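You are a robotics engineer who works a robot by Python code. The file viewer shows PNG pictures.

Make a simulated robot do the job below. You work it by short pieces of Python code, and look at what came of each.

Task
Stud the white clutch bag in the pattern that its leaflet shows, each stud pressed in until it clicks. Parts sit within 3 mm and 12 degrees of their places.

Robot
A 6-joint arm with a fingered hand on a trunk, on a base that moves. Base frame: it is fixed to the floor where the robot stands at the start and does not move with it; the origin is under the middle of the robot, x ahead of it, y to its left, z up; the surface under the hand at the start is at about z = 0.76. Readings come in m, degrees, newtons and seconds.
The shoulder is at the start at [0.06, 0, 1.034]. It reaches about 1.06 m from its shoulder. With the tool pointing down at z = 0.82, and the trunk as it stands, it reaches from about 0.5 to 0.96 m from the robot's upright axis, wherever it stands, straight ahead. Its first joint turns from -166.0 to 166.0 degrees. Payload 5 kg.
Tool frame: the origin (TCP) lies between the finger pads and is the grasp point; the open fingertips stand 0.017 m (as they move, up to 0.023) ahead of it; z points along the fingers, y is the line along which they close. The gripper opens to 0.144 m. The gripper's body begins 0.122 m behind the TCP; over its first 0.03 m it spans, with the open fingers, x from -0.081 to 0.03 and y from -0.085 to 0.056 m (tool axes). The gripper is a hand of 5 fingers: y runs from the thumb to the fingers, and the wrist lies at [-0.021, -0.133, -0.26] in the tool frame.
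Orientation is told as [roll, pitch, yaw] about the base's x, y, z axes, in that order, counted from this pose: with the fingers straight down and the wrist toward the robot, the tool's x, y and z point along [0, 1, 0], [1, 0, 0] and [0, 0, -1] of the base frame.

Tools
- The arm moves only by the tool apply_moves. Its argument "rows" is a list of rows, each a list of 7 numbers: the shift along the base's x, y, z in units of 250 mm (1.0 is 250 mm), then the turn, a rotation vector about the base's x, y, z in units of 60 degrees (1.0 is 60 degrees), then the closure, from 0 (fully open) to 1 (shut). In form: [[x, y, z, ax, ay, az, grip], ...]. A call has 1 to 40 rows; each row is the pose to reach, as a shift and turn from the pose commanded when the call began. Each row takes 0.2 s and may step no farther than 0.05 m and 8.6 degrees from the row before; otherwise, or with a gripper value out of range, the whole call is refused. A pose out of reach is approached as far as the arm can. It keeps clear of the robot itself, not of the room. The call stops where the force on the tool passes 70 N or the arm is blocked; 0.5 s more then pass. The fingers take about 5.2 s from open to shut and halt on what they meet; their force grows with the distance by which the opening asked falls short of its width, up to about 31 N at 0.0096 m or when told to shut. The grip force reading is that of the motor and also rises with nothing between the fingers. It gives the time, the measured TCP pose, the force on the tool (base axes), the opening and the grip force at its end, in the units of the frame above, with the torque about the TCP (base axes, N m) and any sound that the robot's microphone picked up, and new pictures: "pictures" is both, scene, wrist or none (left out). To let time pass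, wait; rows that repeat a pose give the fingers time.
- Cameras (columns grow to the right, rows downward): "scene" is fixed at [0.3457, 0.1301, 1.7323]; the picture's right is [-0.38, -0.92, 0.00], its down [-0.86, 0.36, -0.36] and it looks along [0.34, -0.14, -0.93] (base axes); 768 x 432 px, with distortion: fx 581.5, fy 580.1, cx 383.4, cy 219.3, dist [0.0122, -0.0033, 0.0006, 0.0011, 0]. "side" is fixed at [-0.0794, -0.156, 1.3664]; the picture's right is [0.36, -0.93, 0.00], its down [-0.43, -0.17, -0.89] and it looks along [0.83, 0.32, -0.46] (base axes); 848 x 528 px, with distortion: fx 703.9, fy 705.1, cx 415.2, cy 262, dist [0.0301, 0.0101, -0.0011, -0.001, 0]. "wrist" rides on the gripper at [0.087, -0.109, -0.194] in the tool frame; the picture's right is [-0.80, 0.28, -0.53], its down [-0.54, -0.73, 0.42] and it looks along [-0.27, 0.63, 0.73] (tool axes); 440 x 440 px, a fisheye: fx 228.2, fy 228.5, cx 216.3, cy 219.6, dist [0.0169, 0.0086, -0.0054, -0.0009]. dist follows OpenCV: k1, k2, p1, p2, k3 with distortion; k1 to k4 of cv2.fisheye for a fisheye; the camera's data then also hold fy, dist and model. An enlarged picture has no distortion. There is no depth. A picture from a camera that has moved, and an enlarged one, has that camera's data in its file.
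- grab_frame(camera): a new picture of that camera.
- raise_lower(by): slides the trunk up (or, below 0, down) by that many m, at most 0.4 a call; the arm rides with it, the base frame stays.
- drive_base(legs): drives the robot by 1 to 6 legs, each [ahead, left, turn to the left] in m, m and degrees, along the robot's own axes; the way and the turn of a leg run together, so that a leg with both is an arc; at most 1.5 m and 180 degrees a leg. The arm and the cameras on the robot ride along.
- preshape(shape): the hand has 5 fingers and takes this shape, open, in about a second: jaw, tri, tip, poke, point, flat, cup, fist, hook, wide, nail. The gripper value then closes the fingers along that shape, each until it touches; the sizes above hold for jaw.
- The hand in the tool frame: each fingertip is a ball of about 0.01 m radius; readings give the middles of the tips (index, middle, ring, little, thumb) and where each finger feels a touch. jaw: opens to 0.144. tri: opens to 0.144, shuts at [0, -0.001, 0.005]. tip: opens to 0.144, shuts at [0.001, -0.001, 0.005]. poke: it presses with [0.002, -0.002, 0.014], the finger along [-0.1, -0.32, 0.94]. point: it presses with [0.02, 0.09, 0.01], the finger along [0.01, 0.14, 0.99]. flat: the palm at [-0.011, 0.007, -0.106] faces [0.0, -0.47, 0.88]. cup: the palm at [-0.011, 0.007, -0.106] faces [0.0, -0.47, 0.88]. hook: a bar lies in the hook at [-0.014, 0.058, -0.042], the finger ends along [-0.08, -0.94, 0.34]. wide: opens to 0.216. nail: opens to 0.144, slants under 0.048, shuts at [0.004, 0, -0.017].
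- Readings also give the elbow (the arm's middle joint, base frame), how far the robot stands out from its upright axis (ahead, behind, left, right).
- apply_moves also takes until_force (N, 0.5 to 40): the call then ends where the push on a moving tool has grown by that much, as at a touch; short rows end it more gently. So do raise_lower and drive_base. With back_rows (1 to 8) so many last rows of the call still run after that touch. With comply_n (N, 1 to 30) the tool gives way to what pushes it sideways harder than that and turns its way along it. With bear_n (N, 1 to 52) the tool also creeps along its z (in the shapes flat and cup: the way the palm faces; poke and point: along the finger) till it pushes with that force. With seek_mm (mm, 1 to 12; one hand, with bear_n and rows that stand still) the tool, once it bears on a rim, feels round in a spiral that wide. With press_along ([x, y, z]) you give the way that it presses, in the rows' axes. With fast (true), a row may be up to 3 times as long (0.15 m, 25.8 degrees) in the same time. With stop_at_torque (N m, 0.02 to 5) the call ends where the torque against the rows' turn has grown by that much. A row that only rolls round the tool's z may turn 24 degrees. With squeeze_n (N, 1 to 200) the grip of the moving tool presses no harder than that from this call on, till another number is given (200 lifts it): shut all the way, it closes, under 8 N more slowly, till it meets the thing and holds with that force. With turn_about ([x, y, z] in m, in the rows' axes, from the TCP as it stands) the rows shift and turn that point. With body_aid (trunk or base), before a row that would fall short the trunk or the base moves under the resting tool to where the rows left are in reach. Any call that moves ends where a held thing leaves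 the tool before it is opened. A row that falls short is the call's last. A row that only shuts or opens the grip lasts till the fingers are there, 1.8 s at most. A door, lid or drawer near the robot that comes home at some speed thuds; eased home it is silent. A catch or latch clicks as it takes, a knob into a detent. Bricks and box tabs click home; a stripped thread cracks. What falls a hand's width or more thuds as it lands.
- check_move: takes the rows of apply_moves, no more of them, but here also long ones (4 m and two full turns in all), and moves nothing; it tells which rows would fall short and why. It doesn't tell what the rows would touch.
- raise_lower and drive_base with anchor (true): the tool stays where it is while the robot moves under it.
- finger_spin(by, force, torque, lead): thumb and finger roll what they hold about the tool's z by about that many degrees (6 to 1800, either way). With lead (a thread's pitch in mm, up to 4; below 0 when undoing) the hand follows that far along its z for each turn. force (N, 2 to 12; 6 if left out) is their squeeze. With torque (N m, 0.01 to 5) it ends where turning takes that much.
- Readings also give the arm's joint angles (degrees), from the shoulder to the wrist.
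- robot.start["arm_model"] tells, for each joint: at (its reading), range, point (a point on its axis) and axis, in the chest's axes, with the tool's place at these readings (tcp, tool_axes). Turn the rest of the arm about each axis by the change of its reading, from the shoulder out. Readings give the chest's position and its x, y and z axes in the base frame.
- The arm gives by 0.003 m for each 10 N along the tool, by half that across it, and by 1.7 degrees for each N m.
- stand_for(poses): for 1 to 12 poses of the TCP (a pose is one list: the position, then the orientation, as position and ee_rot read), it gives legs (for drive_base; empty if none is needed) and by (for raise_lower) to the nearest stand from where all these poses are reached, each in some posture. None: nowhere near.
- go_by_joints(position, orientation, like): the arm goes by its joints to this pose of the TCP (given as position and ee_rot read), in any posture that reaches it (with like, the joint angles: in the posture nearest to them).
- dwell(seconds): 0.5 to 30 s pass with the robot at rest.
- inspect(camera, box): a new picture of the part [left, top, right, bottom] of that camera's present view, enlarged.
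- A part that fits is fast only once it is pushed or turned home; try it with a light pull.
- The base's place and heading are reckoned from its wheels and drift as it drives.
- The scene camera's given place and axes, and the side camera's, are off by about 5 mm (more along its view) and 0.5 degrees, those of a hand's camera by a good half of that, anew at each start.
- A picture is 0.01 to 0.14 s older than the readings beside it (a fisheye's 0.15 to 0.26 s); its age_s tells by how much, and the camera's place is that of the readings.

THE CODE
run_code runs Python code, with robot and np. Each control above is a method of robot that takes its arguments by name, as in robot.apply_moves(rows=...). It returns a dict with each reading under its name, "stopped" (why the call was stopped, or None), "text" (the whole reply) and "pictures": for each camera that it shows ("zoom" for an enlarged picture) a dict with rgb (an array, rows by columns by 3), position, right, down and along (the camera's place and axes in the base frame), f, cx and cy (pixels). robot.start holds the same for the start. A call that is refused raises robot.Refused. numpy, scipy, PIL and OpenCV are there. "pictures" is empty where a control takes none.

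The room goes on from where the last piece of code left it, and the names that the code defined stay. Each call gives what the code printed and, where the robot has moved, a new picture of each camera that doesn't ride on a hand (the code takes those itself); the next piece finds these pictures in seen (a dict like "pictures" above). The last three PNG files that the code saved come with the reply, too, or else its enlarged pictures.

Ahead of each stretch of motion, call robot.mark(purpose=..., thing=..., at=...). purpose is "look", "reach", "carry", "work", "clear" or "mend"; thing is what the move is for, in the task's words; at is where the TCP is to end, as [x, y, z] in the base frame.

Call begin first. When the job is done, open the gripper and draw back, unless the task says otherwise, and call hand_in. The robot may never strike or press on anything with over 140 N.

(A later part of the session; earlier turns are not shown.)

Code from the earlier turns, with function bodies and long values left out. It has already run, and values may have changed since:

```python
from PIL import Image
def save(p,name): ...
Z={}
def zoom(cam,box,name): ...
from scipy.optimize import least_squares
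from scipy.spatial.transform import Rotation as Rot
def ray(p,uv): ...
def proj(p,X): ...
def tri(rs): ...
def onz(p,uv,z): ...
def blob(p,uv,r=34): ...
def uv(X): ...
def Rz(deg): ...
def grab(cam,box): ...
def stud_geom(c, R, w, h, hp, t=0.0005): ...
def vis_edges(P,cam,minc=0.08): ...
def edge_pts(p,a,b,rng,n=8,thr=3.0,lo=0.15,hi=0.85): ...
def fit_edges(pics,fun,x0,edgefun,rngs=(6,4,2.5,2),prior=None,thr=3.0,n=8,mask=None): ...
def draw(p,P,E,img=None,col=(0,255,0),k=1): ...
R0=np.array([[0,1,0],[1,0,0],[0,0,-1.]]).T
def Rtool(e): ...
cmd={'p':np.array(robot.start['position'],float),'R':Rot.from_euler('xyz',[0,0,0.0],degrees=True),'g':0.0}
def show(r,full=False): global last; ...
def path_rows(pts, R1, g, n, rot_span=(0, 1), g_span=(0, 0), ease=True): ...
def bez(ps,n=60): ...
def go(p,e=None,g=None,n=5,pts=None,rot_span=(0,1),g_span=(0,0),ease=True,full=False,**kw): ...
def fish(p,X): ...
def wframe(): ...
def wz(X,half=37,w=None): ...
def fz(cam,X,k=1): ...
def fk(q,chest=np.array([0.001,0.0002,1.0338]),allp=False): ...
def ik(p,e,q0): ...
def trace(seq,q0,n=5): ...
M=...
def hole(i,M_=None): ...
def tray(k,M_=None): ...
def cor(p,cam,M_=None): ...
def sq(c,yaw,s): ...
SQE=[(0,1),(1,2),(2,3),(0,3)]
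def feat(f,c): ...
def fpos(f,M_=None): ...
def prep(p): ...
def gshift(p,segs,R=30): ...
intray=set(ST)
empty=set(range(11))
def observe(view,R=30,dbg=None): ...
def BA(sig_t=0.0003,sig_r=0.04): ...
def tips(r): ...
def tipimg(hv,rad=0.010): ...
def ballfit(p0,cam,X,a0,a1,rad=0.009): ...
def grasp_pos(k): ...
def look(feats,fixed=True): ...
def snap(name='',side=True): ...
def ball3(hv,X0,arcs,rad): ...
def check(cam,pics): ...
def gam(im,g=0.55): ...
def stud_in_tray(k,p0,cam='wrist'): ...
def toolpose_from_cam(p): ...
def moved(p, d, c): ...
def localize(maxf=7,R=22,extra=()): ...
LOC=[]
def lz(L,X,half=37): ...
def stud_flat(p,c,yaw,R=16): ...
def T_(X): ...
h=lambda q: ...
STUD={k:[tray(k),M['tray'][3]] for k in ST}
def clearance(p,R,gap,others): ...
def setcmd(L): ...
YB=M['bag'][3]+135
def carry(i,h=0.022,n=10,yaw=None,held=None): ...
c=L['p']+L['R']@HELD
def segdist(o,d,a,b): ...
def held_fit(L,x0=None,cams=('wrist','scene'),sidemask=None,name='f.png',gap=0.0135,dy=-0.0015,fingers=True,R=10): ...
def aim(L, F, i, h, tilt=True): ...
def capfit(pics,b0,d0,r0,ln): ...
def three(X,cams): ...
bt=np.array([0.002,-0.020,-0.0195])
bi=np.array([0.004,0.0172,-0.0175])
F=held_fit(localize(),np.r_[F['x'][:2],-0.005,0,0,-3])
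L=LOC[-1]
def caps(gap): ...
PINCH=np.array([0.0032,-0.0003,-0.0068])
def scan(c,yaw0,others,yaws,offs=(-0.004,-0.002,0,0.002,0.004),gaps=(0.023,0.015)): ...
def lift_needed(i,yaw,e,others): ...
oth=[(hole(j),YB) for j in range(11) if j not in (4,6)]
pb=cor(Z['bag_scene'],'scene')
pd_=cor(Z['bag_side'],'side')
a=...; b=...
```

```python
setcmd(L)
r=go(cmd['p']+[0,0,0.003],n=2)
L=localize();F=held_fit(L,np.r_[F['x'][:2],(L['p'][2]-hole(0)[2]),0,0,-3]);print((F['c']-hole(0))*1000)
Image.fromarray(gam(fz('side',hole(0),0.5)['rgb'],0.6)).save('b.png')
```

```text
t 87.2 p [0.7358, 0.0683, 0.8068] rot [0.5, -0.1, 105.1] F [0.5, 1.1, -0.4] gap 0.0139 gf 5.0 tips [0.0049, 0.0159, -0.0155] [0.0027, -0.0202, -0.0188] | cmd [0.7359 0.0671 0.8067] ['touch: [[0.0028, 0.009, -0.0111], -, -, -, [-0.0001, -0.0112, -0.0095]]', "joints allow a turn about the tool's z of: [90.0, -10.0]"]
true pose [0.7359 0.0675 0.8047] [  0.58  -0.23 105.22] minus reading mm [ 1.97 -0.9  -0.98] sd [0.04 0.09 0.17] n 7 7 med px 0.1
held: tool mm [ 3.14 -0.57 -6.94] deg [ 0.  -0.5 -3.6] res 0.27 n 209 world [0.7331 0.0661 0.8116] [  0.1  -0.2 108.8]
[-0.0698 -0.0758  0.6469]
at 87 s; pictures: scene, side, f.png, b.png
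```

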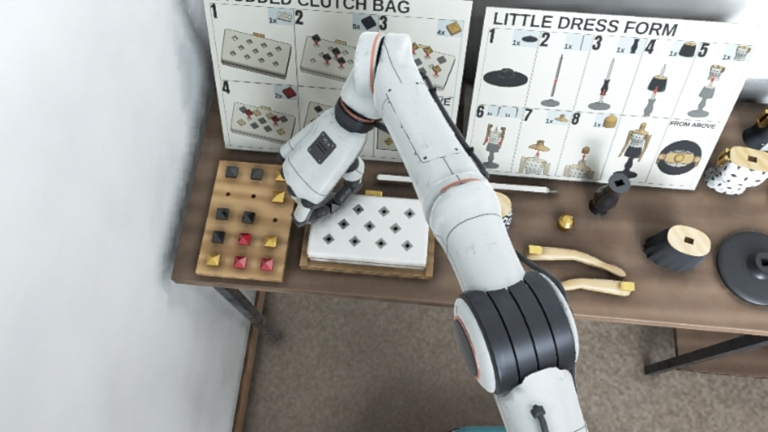

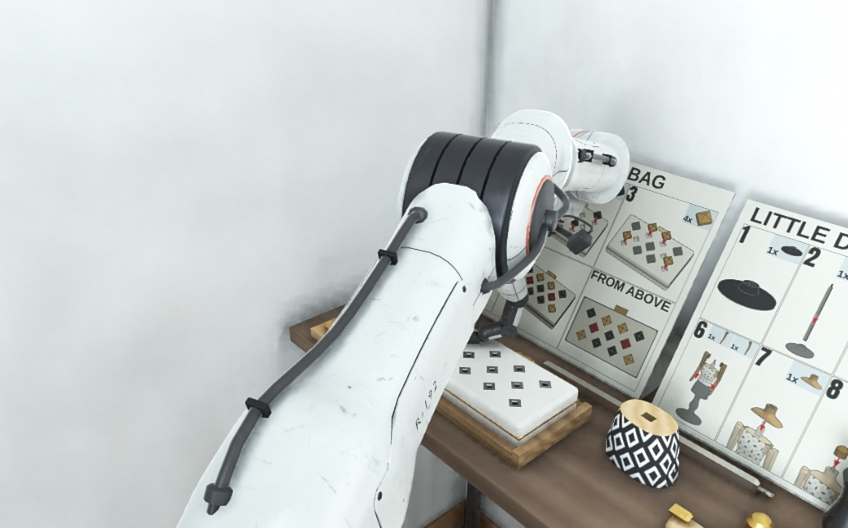

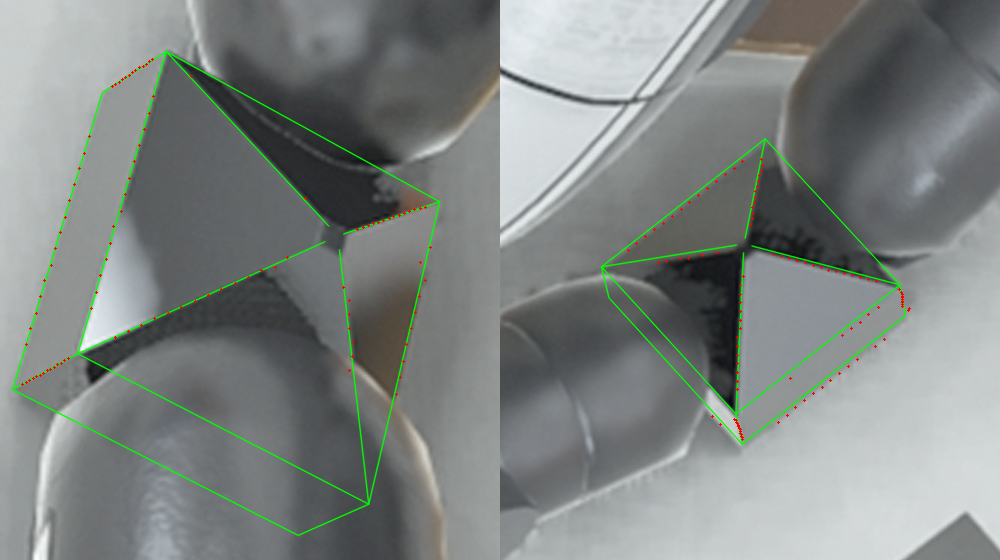

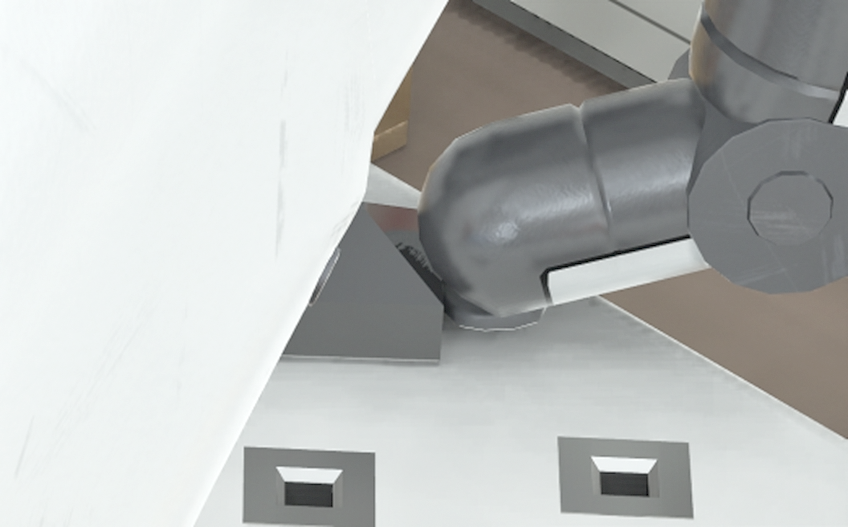

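```python
def to_tray(k,yaw,e=0.0,h=0.018,g=0.83,n=11):
    c=STUD[k][0];gp=c-Rtool([0,0,yaw])@(PINCH+[e,0,0]);t=gp+[0,0,h]
    robot.mark(purpose='clear',thing=THING,at=list(map(float,cmd['p']+[0,0,0.03])))
    go(cmd['p'],g=g,n=1,squeeze_n=200)
    robot.mark(purpose='reach',thing=COL[k]+' stud',at=list(map(float,gp)))
    s=cmd['p'];pts=bez([s,[s[0],s[1],0.865],[s[0],s[1],0.865],[t[0],t[1],0.865],[t[0],t[1],0.84],t])
    return go(t,[0,0,yaw],n=n,pts=pts,rot_span=(0.25,0.9))
COL={k:'black' for k in ('00','01','10','20','21','30')};COL.update({k:'gold' for k in ('02','12','32','40')});COL.update({k:'red' for k in ('31','41','42')})
THING='black stud'
cmd['p']=np.array([0.7359,0.0678,0.8075])
r=to_tray('21',42,e=0.002)
L=localize();hv=snap()
c,yaw,im=stud_flat(lz(L,STUD['21'][0]),*STUD['21']);print('in tool mm',T_(c))
check('side',[fz('side',hole(5))])
```

```text
t 88.7 p [0.7357, 0.0687, 0.8069] rot [0.5, -0.1, 105.2] F [-0.2, 0.3, -0.1] gap 0.0243 gf 0.0 tips [0.004, 0.0236, -0.0147] [0.0028, -0.0246, -0.018] | cmd [0.7359 0.0678 0.8075] ['mean force: [-0.23, 0.01, -0.1]', "joints allow a turn about the tool's z of: [90.0, -10.0]"]
Traceback (most recent call last):
  File "code43", line 12, in <module>
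    r=to_tray('21',42,e=0.002)
  File "code43", line 8, in to_tray
    return go(t,[0,0,yaw],n=n,pts=pts,rot_span=(0.25,0.9))
  File "code8", line 34, in go
    r=robot.apply_moves(rows=rows,**kw)
Refused: row 5 steps farther than a row can; nothing moved
at 89 s; pictures: scene, side
```

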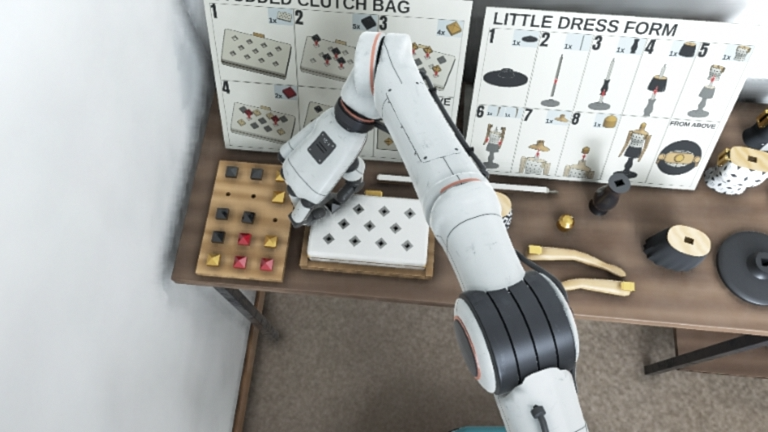

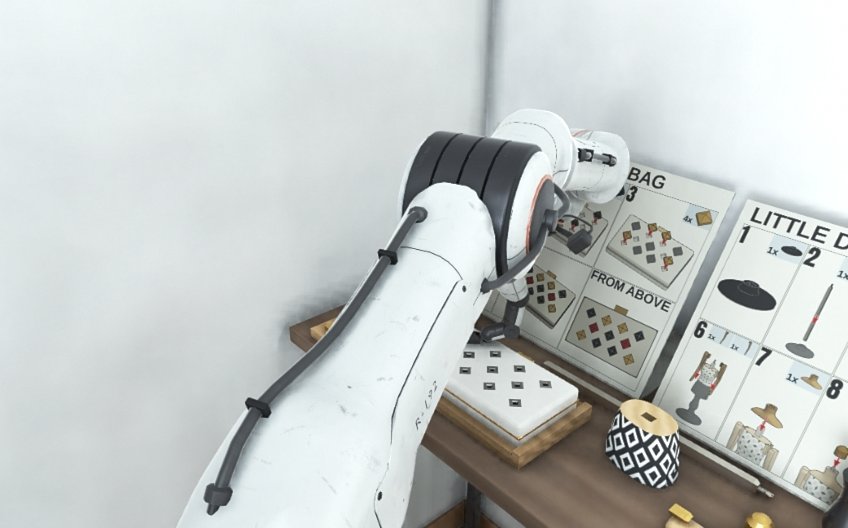

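```python
_path_rows=path_rows
def path_rows(pts,R1,g,n,rot_span=(0,1),g_span=(0,0),ease=True):
    while True:
        rows=_path_rows(pts,R1,g,n,rot_span,g_span,ease);a=np.diff(np.vstack([np.zeros(7),rows]),axis=0)
        if np.linalg.norm(a[:,:3],axis=1).max()*0.25<0.045 and np.linalg.norm(a[:,3:6],axis=1).max()*60<8.2: return rows
        n+=1
def release(g=0.83):
    robot.mark(purpose='clear',thing=THING,at=list(map(float,cmd['p']+[0,0,0.03])))
    return go(cmd['p'],g=g,n=1,squeeze_n=200)
def to_tray(k,yaw,e=0.0,h=0.018,g=None,n=11):
    c=STUD[k][0];gp=c-Rtool([0,0,yaw])@(PINCH+[e,0,0]);t=gp+[0,0,h]
    robot.mark(purpose='reach',thing=COL[k]+' stud',at=list(map(float,gp)))
    s=cmd['p'];pts=bez([s,[s[0],s[1],0.865],[s[0],s[1],0.865],[t[0],t[1],0.865],[t[0],t[1],0.84],t])
    return go(t,[0,0,yaw],g=g,n=n,pts=pts,rot_span=(0.15,0.95))
r=to_tray('21',42,e=0.002)
L=localize();hv=snap()
c,yaw,im=stud_flat(lz(L,STUD['21'][0]),*STUD['21']);print('in tool mm',T_(c))
check('side',[fz('side',hole(5))])
```

```text
t 92.4 p [0.7873, 0.2056, 0.7839] rot [-0.4, -0.4, 41.8] F [-0.3, -0.3, -0.2] gap 0.0244 gf 0.1 tips [0.004, 0.0236, -0.0147] [0.0025, -0.0239, -0.0172] | cmd [0.788  0.204  0.7865] ["joints allow a turn about the tool's z of: [10.0, -50.0]"]
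true pose [0.7871 0.2051 0.7852] [-0.43 -0.21 41.75] minus reading mm [ 0.41  1.31 -0.51] sd [0.06 0.05 0.19] n 6 6 med px 0.08
stud [  0.7843   0.2078 -32.9735] off mm [0.01 0.07] res 0.02
in tool mm [ 3.9 -0.3  9.9]
side [(1, 0.26), (2, 0.25), (3, 0.24), (4, 0.28), (5, 0.25), (6, 0.2), (7, 0.25), (8, 0.25), (9, 0.27), (10, 0.25)]
1 [ 0.5 -0.2]; 2 [ 0.49 -0.27]; 3 [ 0.5  -0.32]; 4 [ 0.43 -0.14]; 5 [ 0.41 -0.2 ]; 6 [ 0.46 -0.32]; 7 [ 0.37 -0.11]; 8 [ 0.36 -0.25]; 9 [ 0.43 -0.3 ]; 10 [ 0.41 -0.38];
at 92 s; pictures: scene, side, s.png
```

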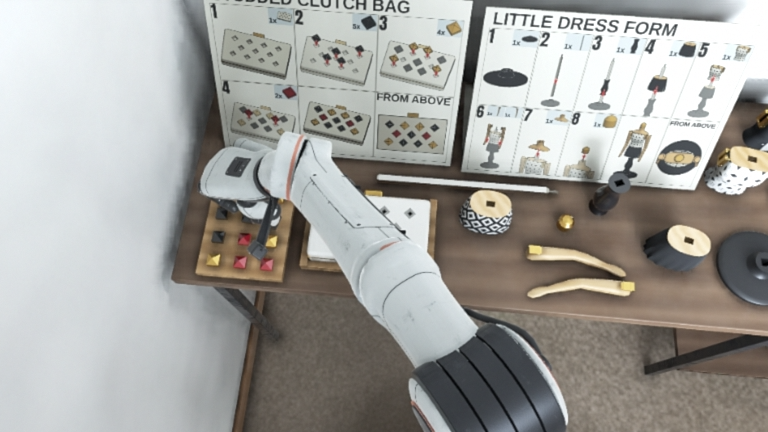

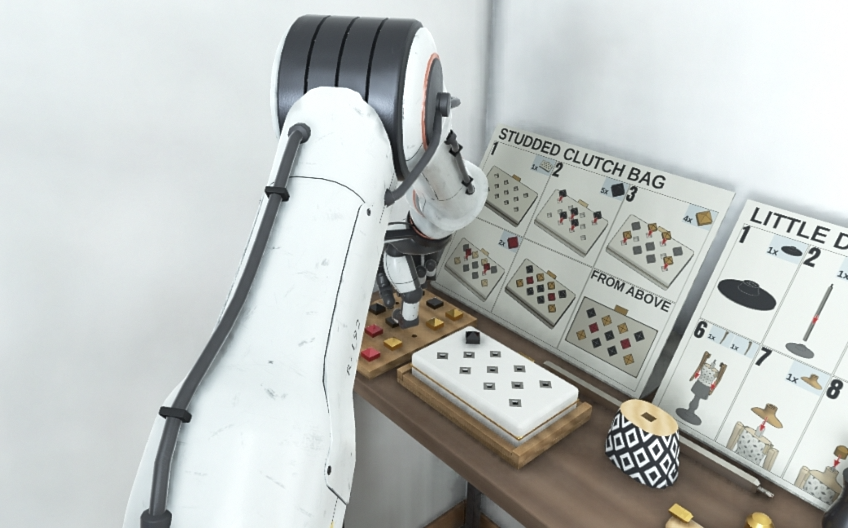

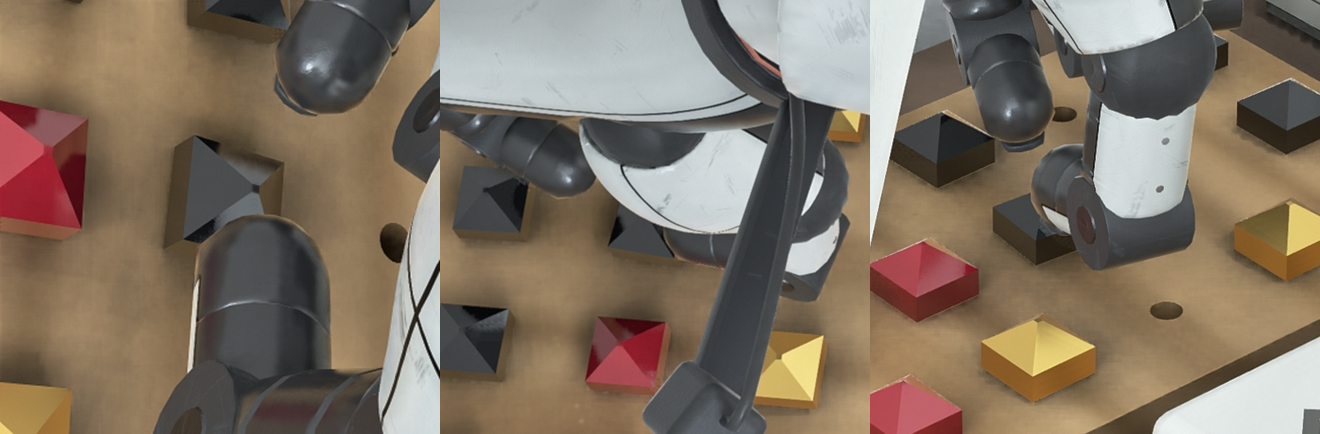

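```python
def update_bag():
    obs=[]
    for cam,pics in (('side',[fz('side',hole(5))]),('scene',[fz('scene',hole(4)),fz('scene',hole(6))])):
        for p0 in pics:
            prep(p0);p=cor(p0,cam);hh,ww=p['rgb'].shape[:2]
            for f in sorted(empty):
                c=hole(f);P,ef=feat(f,c);q=proj(p,P)
                if not((q.min(0)>8).all() and (q.max(0)<[ww-8,hh-8]).all()): continue
                c=onz(p,proj(p,c)+gshift(p,[(q[i],q[j]) for i,j in SQE],8),c[2])
                try: x,m,ob=fit_edges([p],lambda x:feat(f,np.r_[x,c[2]])[0],c[:2],ef,rngs=(3,))
                except Exception: continue
                if m<0.55 and sum(len(o[3]) for o in ob)>=30: obs.append((f,x))
    if len(set(f for f,_ in obs))<2: print('bag not seen');return
    b0=M['bag'].copy()
    def res(d):
        b=b0.copy();b[[0,1,3]]+=d;return np.r_[np.concatenate([(hole(f,{'bag':b})[:2]-x)/1e-4 for f,x in obs]),d[2]/0.5]
    s=least_squares(res,np.zeros(3),loss='soft_l1',x_scale=[1e-3,1e-3,1]);M['bag']=b0.copy();M['bag'][[0,1,3]]+=s.x
    print('bag moved mm',(s.x[:2]*1000).round(2),'deg',s.x[2].round(2),'n',len(obs),'med res mm',(np.median(abs(s.fun))/10).round(2))
update_bag()
bi=np.array([0.004,0.0232,-0.0165]);bt=np.array([0.0025,-0.0235,-0.0175])
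b=capfit(three(L['p']+L['R']@bi,('wrist','scene','side')),bi,[-0.004,0.022,-0.003],0.0093,0.012)
Image.fromarray(gam(b,0.7)).save('a.png')
setcmd(L)
gp=c-Rtool([0,0,42])@(PINCH+[0.002,0,0])
r=go(gp-[0,0,0.0005],[0,0,42],n=7,pts=bez([cmd['p'],gp+[0,0,0.013],gp-[0,0,0.0005]]),until_force=2.5,full=True)
L=localize();hv=snap()
c,yaw,im=stud_flat(lz(L,STUD['21'][0]),*STUD['21']);print('in tool mm',T_(c))
```

```text
bag moved mm [-0.39 -0.28] deg -0.08 n 13 med res mm 0.02
[  3.5  23.4 -15.9] slopes [ 0.171 -1.194] r 9.49445564132805 0.45080053965660116
time_s: 94.5
position: [0.7883, 0.2038, 0.7692]
ee_rot: [0.0, -0.1, 42.2]
force: [0.2, 0.0, 0.3]
ft_torque: [0.06, -0.01, 0.01]
finger_gap: 0.0242
grasp_force: 0.1
shape: nail
fingertips: [[0.0032, 0.0231, -0.0156], [-0.0124, -0.005, -0.0675], [-0.0368, -0.0101, -0.0779], [-0.0524, -0.0124, -0.0876], [0.0025, -0.0239, -0.0172]]
touch: [[0.0064, 0.04, -0.0116], -, -, -, -]
joint angles: [-8.6, 48.9, 0.0, 76.6, 34.4, 34.0, -75.9]
elbow: [0.35, 0.0437, 1.2375]
joints allow a turn about the tool's z of: [10.0, -50.0]
trunk travel left (down, up): [-0.444, 0.146]
robot x, y, heading: [0.0006, 0.0001, -0.2]
stands out: [0.871, 0.319, 0.319, 0.319]
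chest position: [0.0016, 0.001, 1.0348]
chest axes: [[1.0, 0.0, -0.0017], [0.0, 1.0, -0.0008], [0.0017, 0.0008, 1.0]]
stopped in row 7: the force on the tool changed by as much as was asked; the commanded pose now lies on the row's line, as far along as the tool got
true pose [0.7874 0.2031 0.7699] [ 0.06  0.05 42.38] minus reading mm [0.02 0.47 0.11] sd [0.08 0.06 0.19] n 6 6 med px 0.18
stud [  0.7842   0.2078 -32.8926] off mm [-0.02  0.07] res 0.24
in tool mm [ 5.6  0.8 -5.4]
at 95 s; pictures: scene, side, a.png, s.png
```

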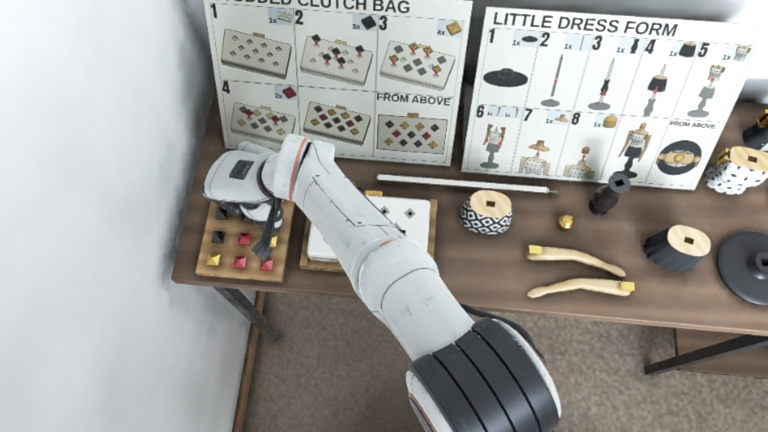

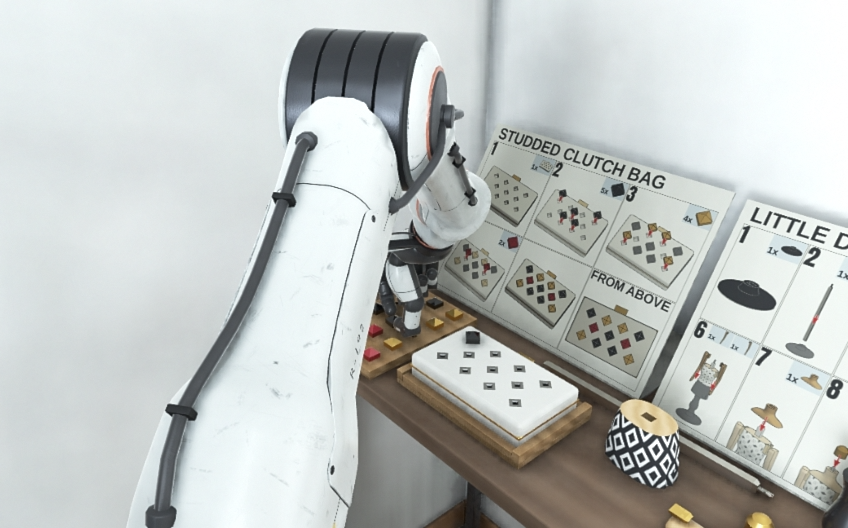

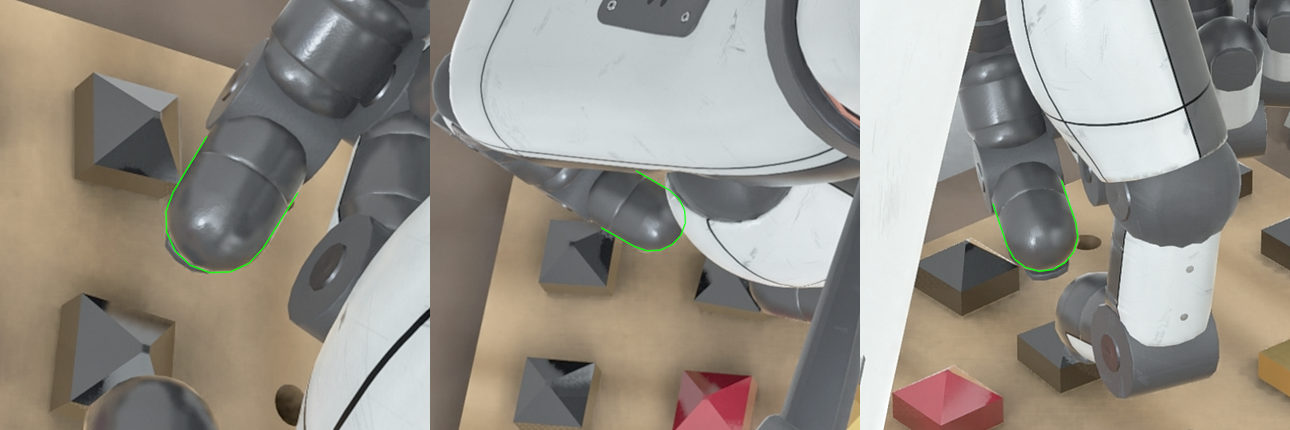

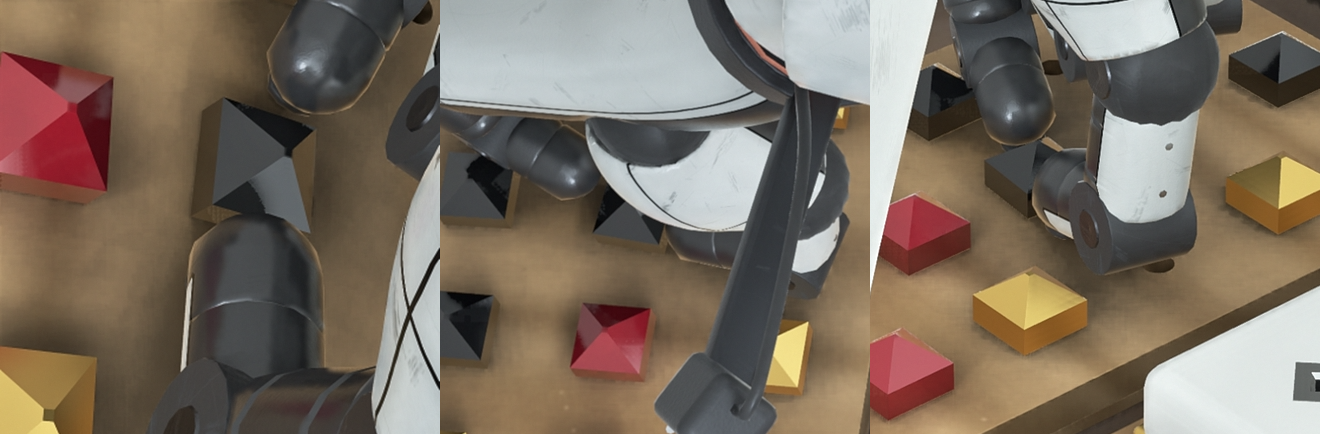

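```python
setcmd(L)
r=go(cmd['p'],g=1.0,n=1,squeeze_n=5)
L=localize();hv=snap()
F=held_fit(L,[0.0056,0,-0.0054,0,0,-10],cams=('wrist',))
```

```text
t 95.6 p [0.7885, 0.2038, 0.7696] rot [0.0, -0.1, 42.2] F [1.7, -0.9, 1.0] gap 0.0151 gf 5.3 tips [0.0037, 0.017, -0.0162] [0.0032, -0.0184, -0.0181] | cmd [0.7874 0.2031 0.7699] ['mean force: [0.53, -0.3, 0.78]', 'touch: [[-0.0001, 0.0091, -0.0087], -, -, -, [0.0045, -0.0112, -0.0118]]', "joints allow a turn about the tool's z of: [10.0, -50.0]"]
true pose [0.7874 0.2032 0.7696] [-0.    0.18 42.36] minus reading mm [-0.24  0.55 -0.44] sd [0.07 0.06 0.18] n 6 6 med px 0.02
held: tool mm [ 5.29 -0.94 -6.66] deg [-0.  -0.  -8.6] res 0.02 n 108 world [0.7831 0.2065 0.7763] [-0.   0.2 50.9]
at 96 s; pictures: scene, side, s.png, f.png
```

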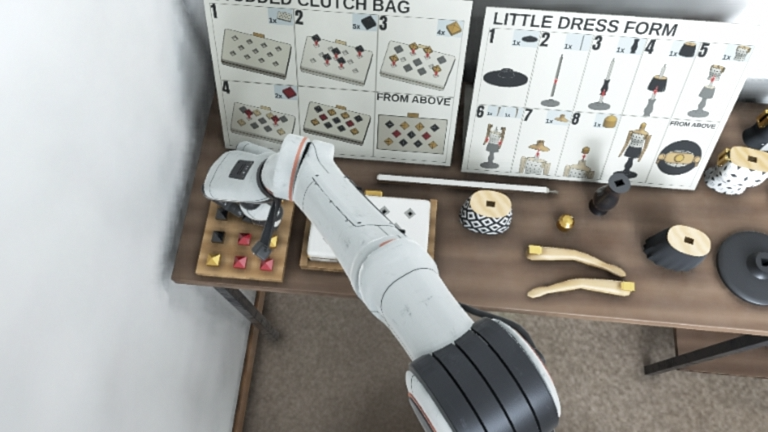

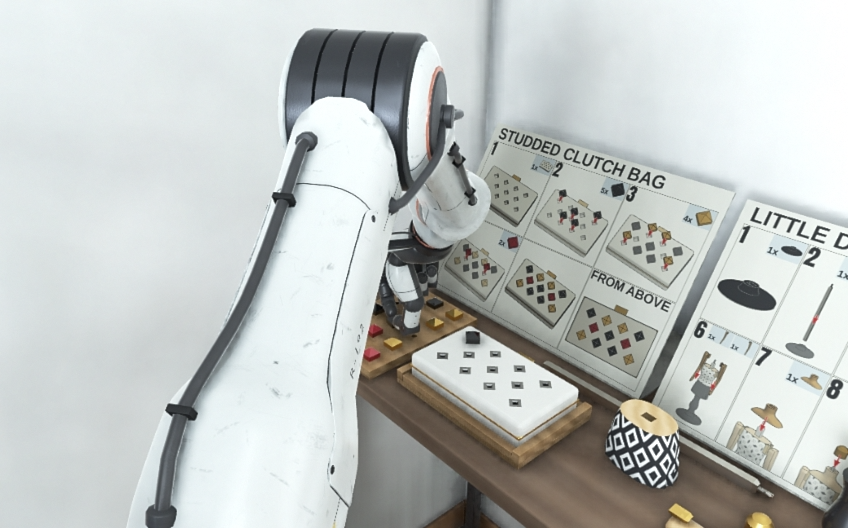

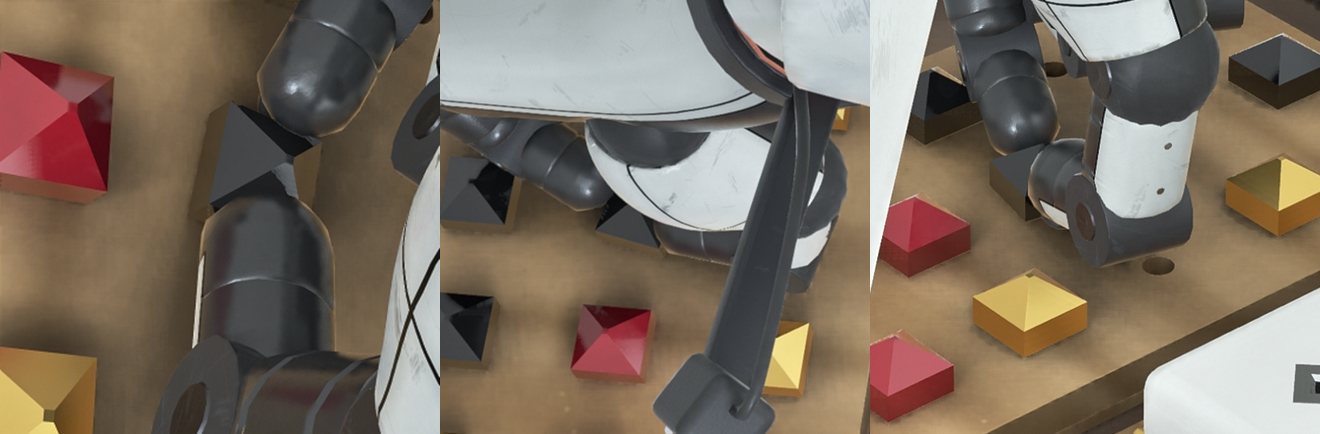

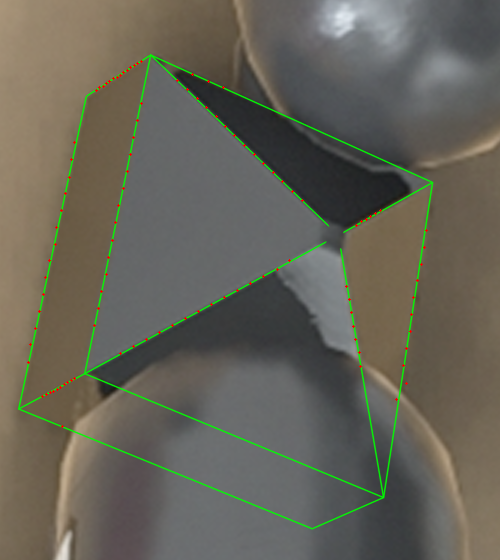

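```python
robot.mark(purpose='carry',thing='black stud',at=list(map(float,hole(5)+[0.003,0.001,-0.007])))
setcmd(L);intray.discard('21')
r=go(cmd['p']+[0,0,0.018],n=4)
L=localize()
F=held_fit(L,F['x'],cams=('wrist',))
```

```text
t 96.9 p [0.7896, 0.2038, 0.788] rot [0.0, -0.1, 42.2] F [0.5, -0.1, -0.6] gap 0.0143 gf 5.0 tips [0.0038, 0.0153, -0.0156] [0.0045, -0.0188, -0.0173] | cmd [0.7874 0.2032 0.7876] ['touch: [[-0.001, 0.0085, -0.0079], -, -, -, [-0.001, -0.0112, -0.0087]]', "joints allow a turn about the tool's z of: [10.0, -50.0]"]
true pose [0.7884 0.2042 0.7884] [-0.02  0.04 42.32] minus reading mm [-0.29  0.38  0.06] sd [0.07 0.05 0.2 ] n 6 6 med px 0.11
held: tool mm [  5.56  -1.89 -10.57] deg [ 3.5 -2.4 -4.8] res 0.42 n 55 world [0.7832 0.2071 0.7989] [-2.2  3.7 47. ]
at 97 s; pictures: scene, side, f.png
```

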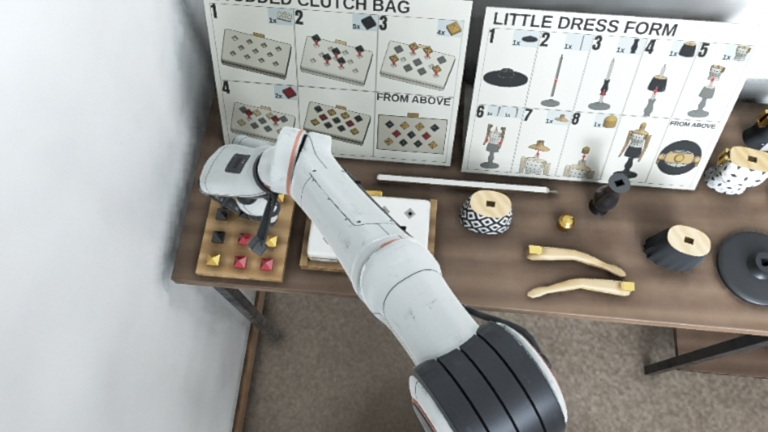

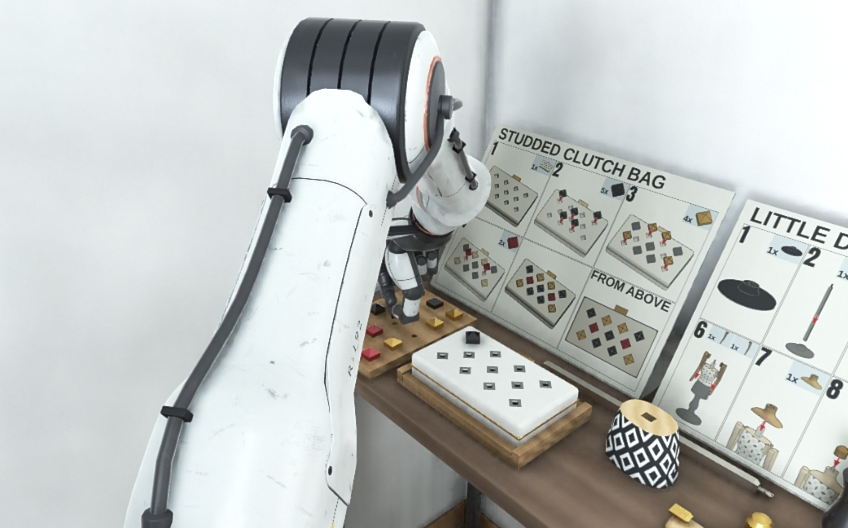

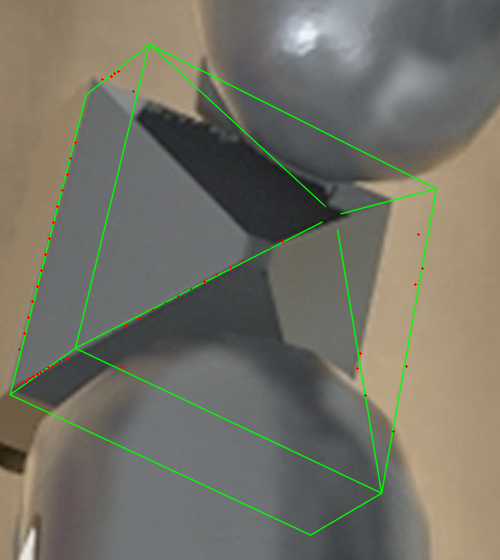

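```python
F=held_fit(L,[0.004,-0.0012,-0.005,0,-25,-5],cams=('wrist',),R=16)
F=held_fit(L,F['x'],cams=('wrist','side'),R=3)
Image.fromarray(gam(fz('side',F['c'],0.5)['rgb'],0.6)).save('b.png')
print('peg tip - hole',(F['c']+F['R']@[0,0,-0.0083]-tray('21'))*1000)
```

```text
held: tool mm [ 4.81 -0.81 -4.45] deg [-2.  -8.  -6.2] res 0.02 n 112 world [0.7845 0.2072 0.7928] [-8.1 -1.5 48.7]
held: tool mm [ 4.8  -0.86 -4.52] deg [-1.8 -8.  -6.2] res 0.25 n 190 world [0.7845 0.2072 0.7929] [-8.1 -1.4 48.7]
peg tip - hole [-0.004  -0.4075  9.4165]
at 97 s; pictures: f.png, b.png
```

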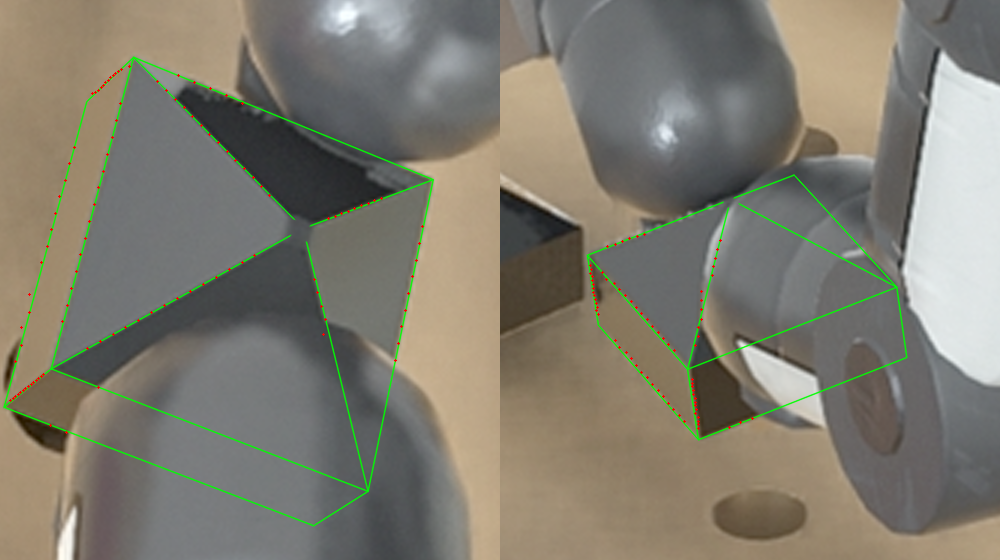

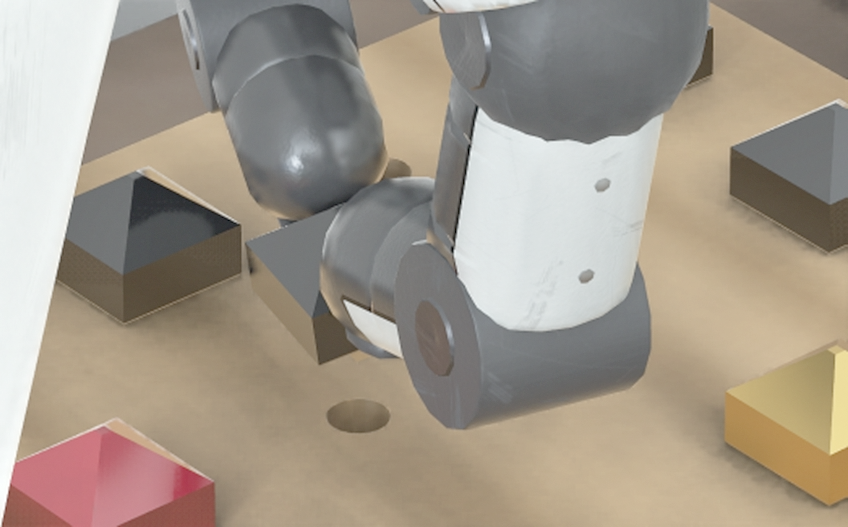

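```python
def carry(L,F,i,h=0.02,n=10,yb=None):
    e,Rn=aim(L,F,i,h,yb=yb);s=cmd['p']
    robot.mark(purpose='carry',thing=THING,at=list(map(float,e-[0,0,h])))
    pts=bez([s,[s[0],s[1],0.84],[s[0],s[1],0.865],[e[0],e[1],0.865],[e[0],e[1],0.855],e])
    return go(e,Rn,n=n,pts=pts,rot_span=(0.12,0.97))
def aim(L,F,i,h,tilt=1.0,yb=None):
    Rt=Rz(M['bag'][3]+(135 if yb is None else yb));dR=Rot.from_matrix(Rt@F['R'].T)
    zs=F['R'][:,2];ax=np.cross(zs,[0,0,1]);lev=Rot.from_rotvec(ax/ (np.linalg.norm(ax)+1e-12)*np.arcsin(np.linalg.norm(ax)))
    dR=(dR*lev.inv())*Rot.from_rotvec(lev.as_rotvec()*tilt)
    Rn=dR.as_matrix()@L['R'];tip=(F['c']+F['R']@[0,0,-0.007]-L['p'])@L['R']
    return hole(i)+[0,0,h-0.007]-Rn@tip,Rot.from_matrix(Rn@R0.T)
setcmd(L)
r=carry(L,F,5);print(r['joint angles'])
L=localize();F=held_fit(L,F['x'],cams=('wrist','scene'));print('tip-hole',(F['c']+F['R']@[0,0,-0.0083]-hole(5))*1000)
Image.fromarray(gam(fz('side',F['c'],0.6)['rgb'],0.6)).save('b.png')
```

```text
t 100.1 p [0.6812, 0.0227, 0.8259] rot [8.0, 2.0, 100.9] F [-0.6, -0.2, -0.2] gap 0.0142 gf 5.2 tips [0.0038, 0.0153, -0.0156] [0.0045, -0.0188, -0.0173] | cmd [0.6805 0.0224 0.8258] ['touch: [[-0.0006, 0.0089, -0.008], -, -, -, [-0.0008, -0.0107, -0.0084]]', "joints allow a turn about the tool's z of: [80.0, -20.0]"]
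[7.3, 54.2, 0.0, 58.5, -2.5, 105.2, -145.7]
true pose [0.6815 0.0214 0.8265] [  7.98   2.2  100.89] minus reading mm [ 1.51 -0.86  1.75] sd [0.07 0.08 0.27] n 4 4 med px 0.09
held: tool mm [ 4.77 -0.69 -4.15] deg [-2.1 -8.  -6.2] res 0.28 n 243 world [0.6775 0.0201 0.8313] [  0.1  -0.3 106.9]
tip-hole [ 0.9342 -0.7701 11.9882]
at 100 s; pictures: scene, side, f.png, b.png
```

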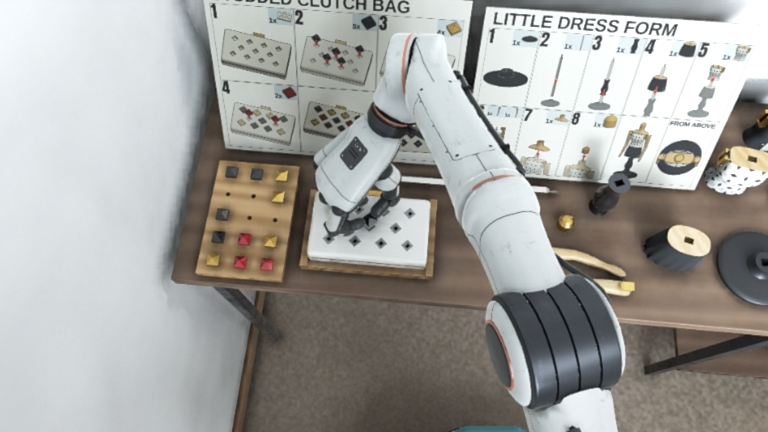

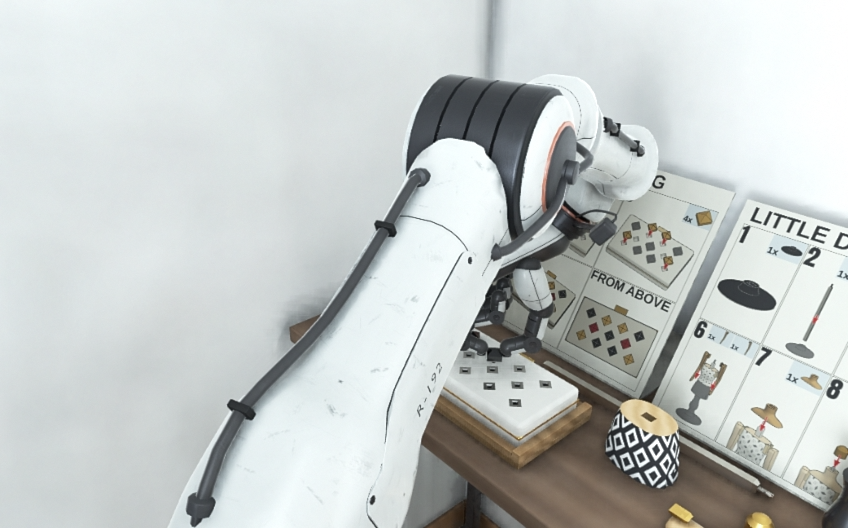

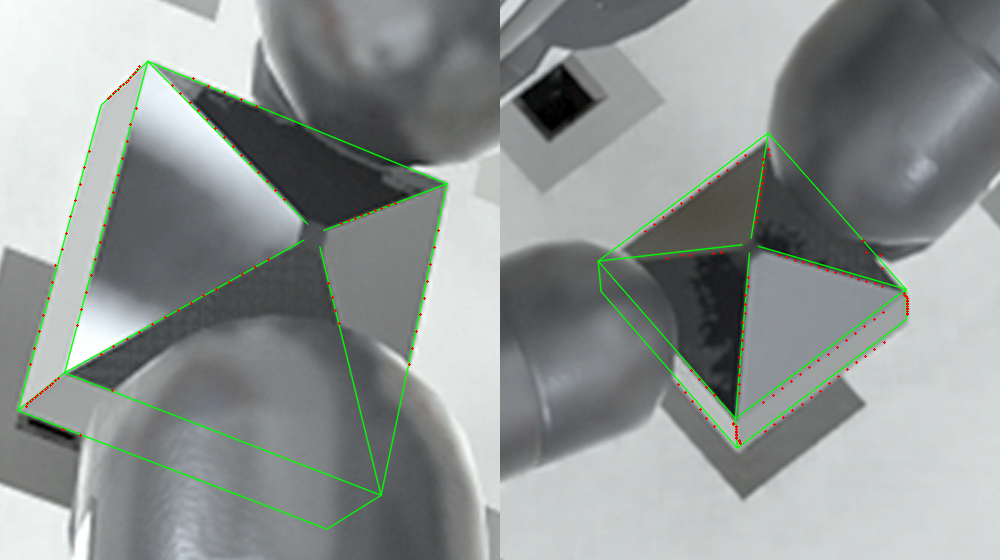

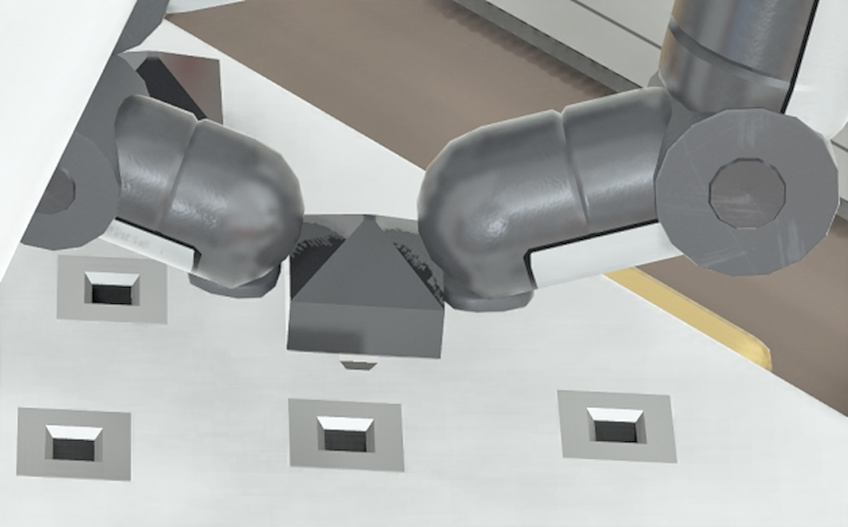

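```python
bi=np.array([0.004,0.0165,-0.016]);bt=np.array([0.003,-0.019,-0.0175])
a=capfit(three(L['p']+L['R']@bt,('wrist','scene','side')),bt,[-0.004,-0.028,-0.007],0.011,0.014)
b=capfit(three(L['p']+L['R']@bi,('wrist','scene','side')),bi,[-0.002,0.022,-0.007],0.0093,0.012)
def insert(L,F,i,h=0.0015,yb=None,uf=3):
    setcmd(L)
    e,Rn=aim(L,F,i,h,yb=yb);dz=cmd['p'][2]-e[2]
    return go(e,Rn,n=8,pts=bez([cmd['p'],e+[0,0,dz*0.95],e+[0,0,dz*0.85],e]),rot_span=(0,0.4),until_force=uf)
r=insert(L,F,5);empty.discard(5)
L=localize();F=held_fit(L,F['x'],cams=('wrist','scene','side'));print((F['c']-hole(5))*1000)
```

```text
[  3.8 -17.9 -18.7] slopes [-0.185 -0.278] r 10.806655220060152 0.4293247549060894
[  4.5  16.9 -16.5] slopes [-0.134 -0.242] r 9.584114072280475 0.5198051760956264
t 102.0 p [0.6786, 0.0223, 0.8069] rot [7.6, 2.5, 101.3] F [1.5, 0.9, 1.8] gap 0.0144 gf 5.0 tips [0.0038, 0.0153, -0.0156] [0.0045, -0.0188, -0.0173] | cmd [0.6805 0.0222 0.8077] ['touch: [[-0.0012, 0.0099, -0.0078], -, -, -, [0.0002, -0.0109, -0.0088]]', "joints allow a turn about the tool's z of: [80.0, -20.0]"]
true pose [0.6801 0.0218 0.8081] [  7.73   2.5  101.42] minus reading mm [ 0.88 -0.64  0.38] sd [0.05 0.09 0.23] n 4 4 med px 0.08
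held: tool mm [ 4.65 -0.63 -4.07] deg [-2.5 -8.4 -6.2] res 0.25 n 345 world [0.6762 0.0205 0.8127] [ -0.5  -0.3 107.4]
[-0.3551 -0.368   1.7564]
at 102 s; pictures: scene, side, f.png
```

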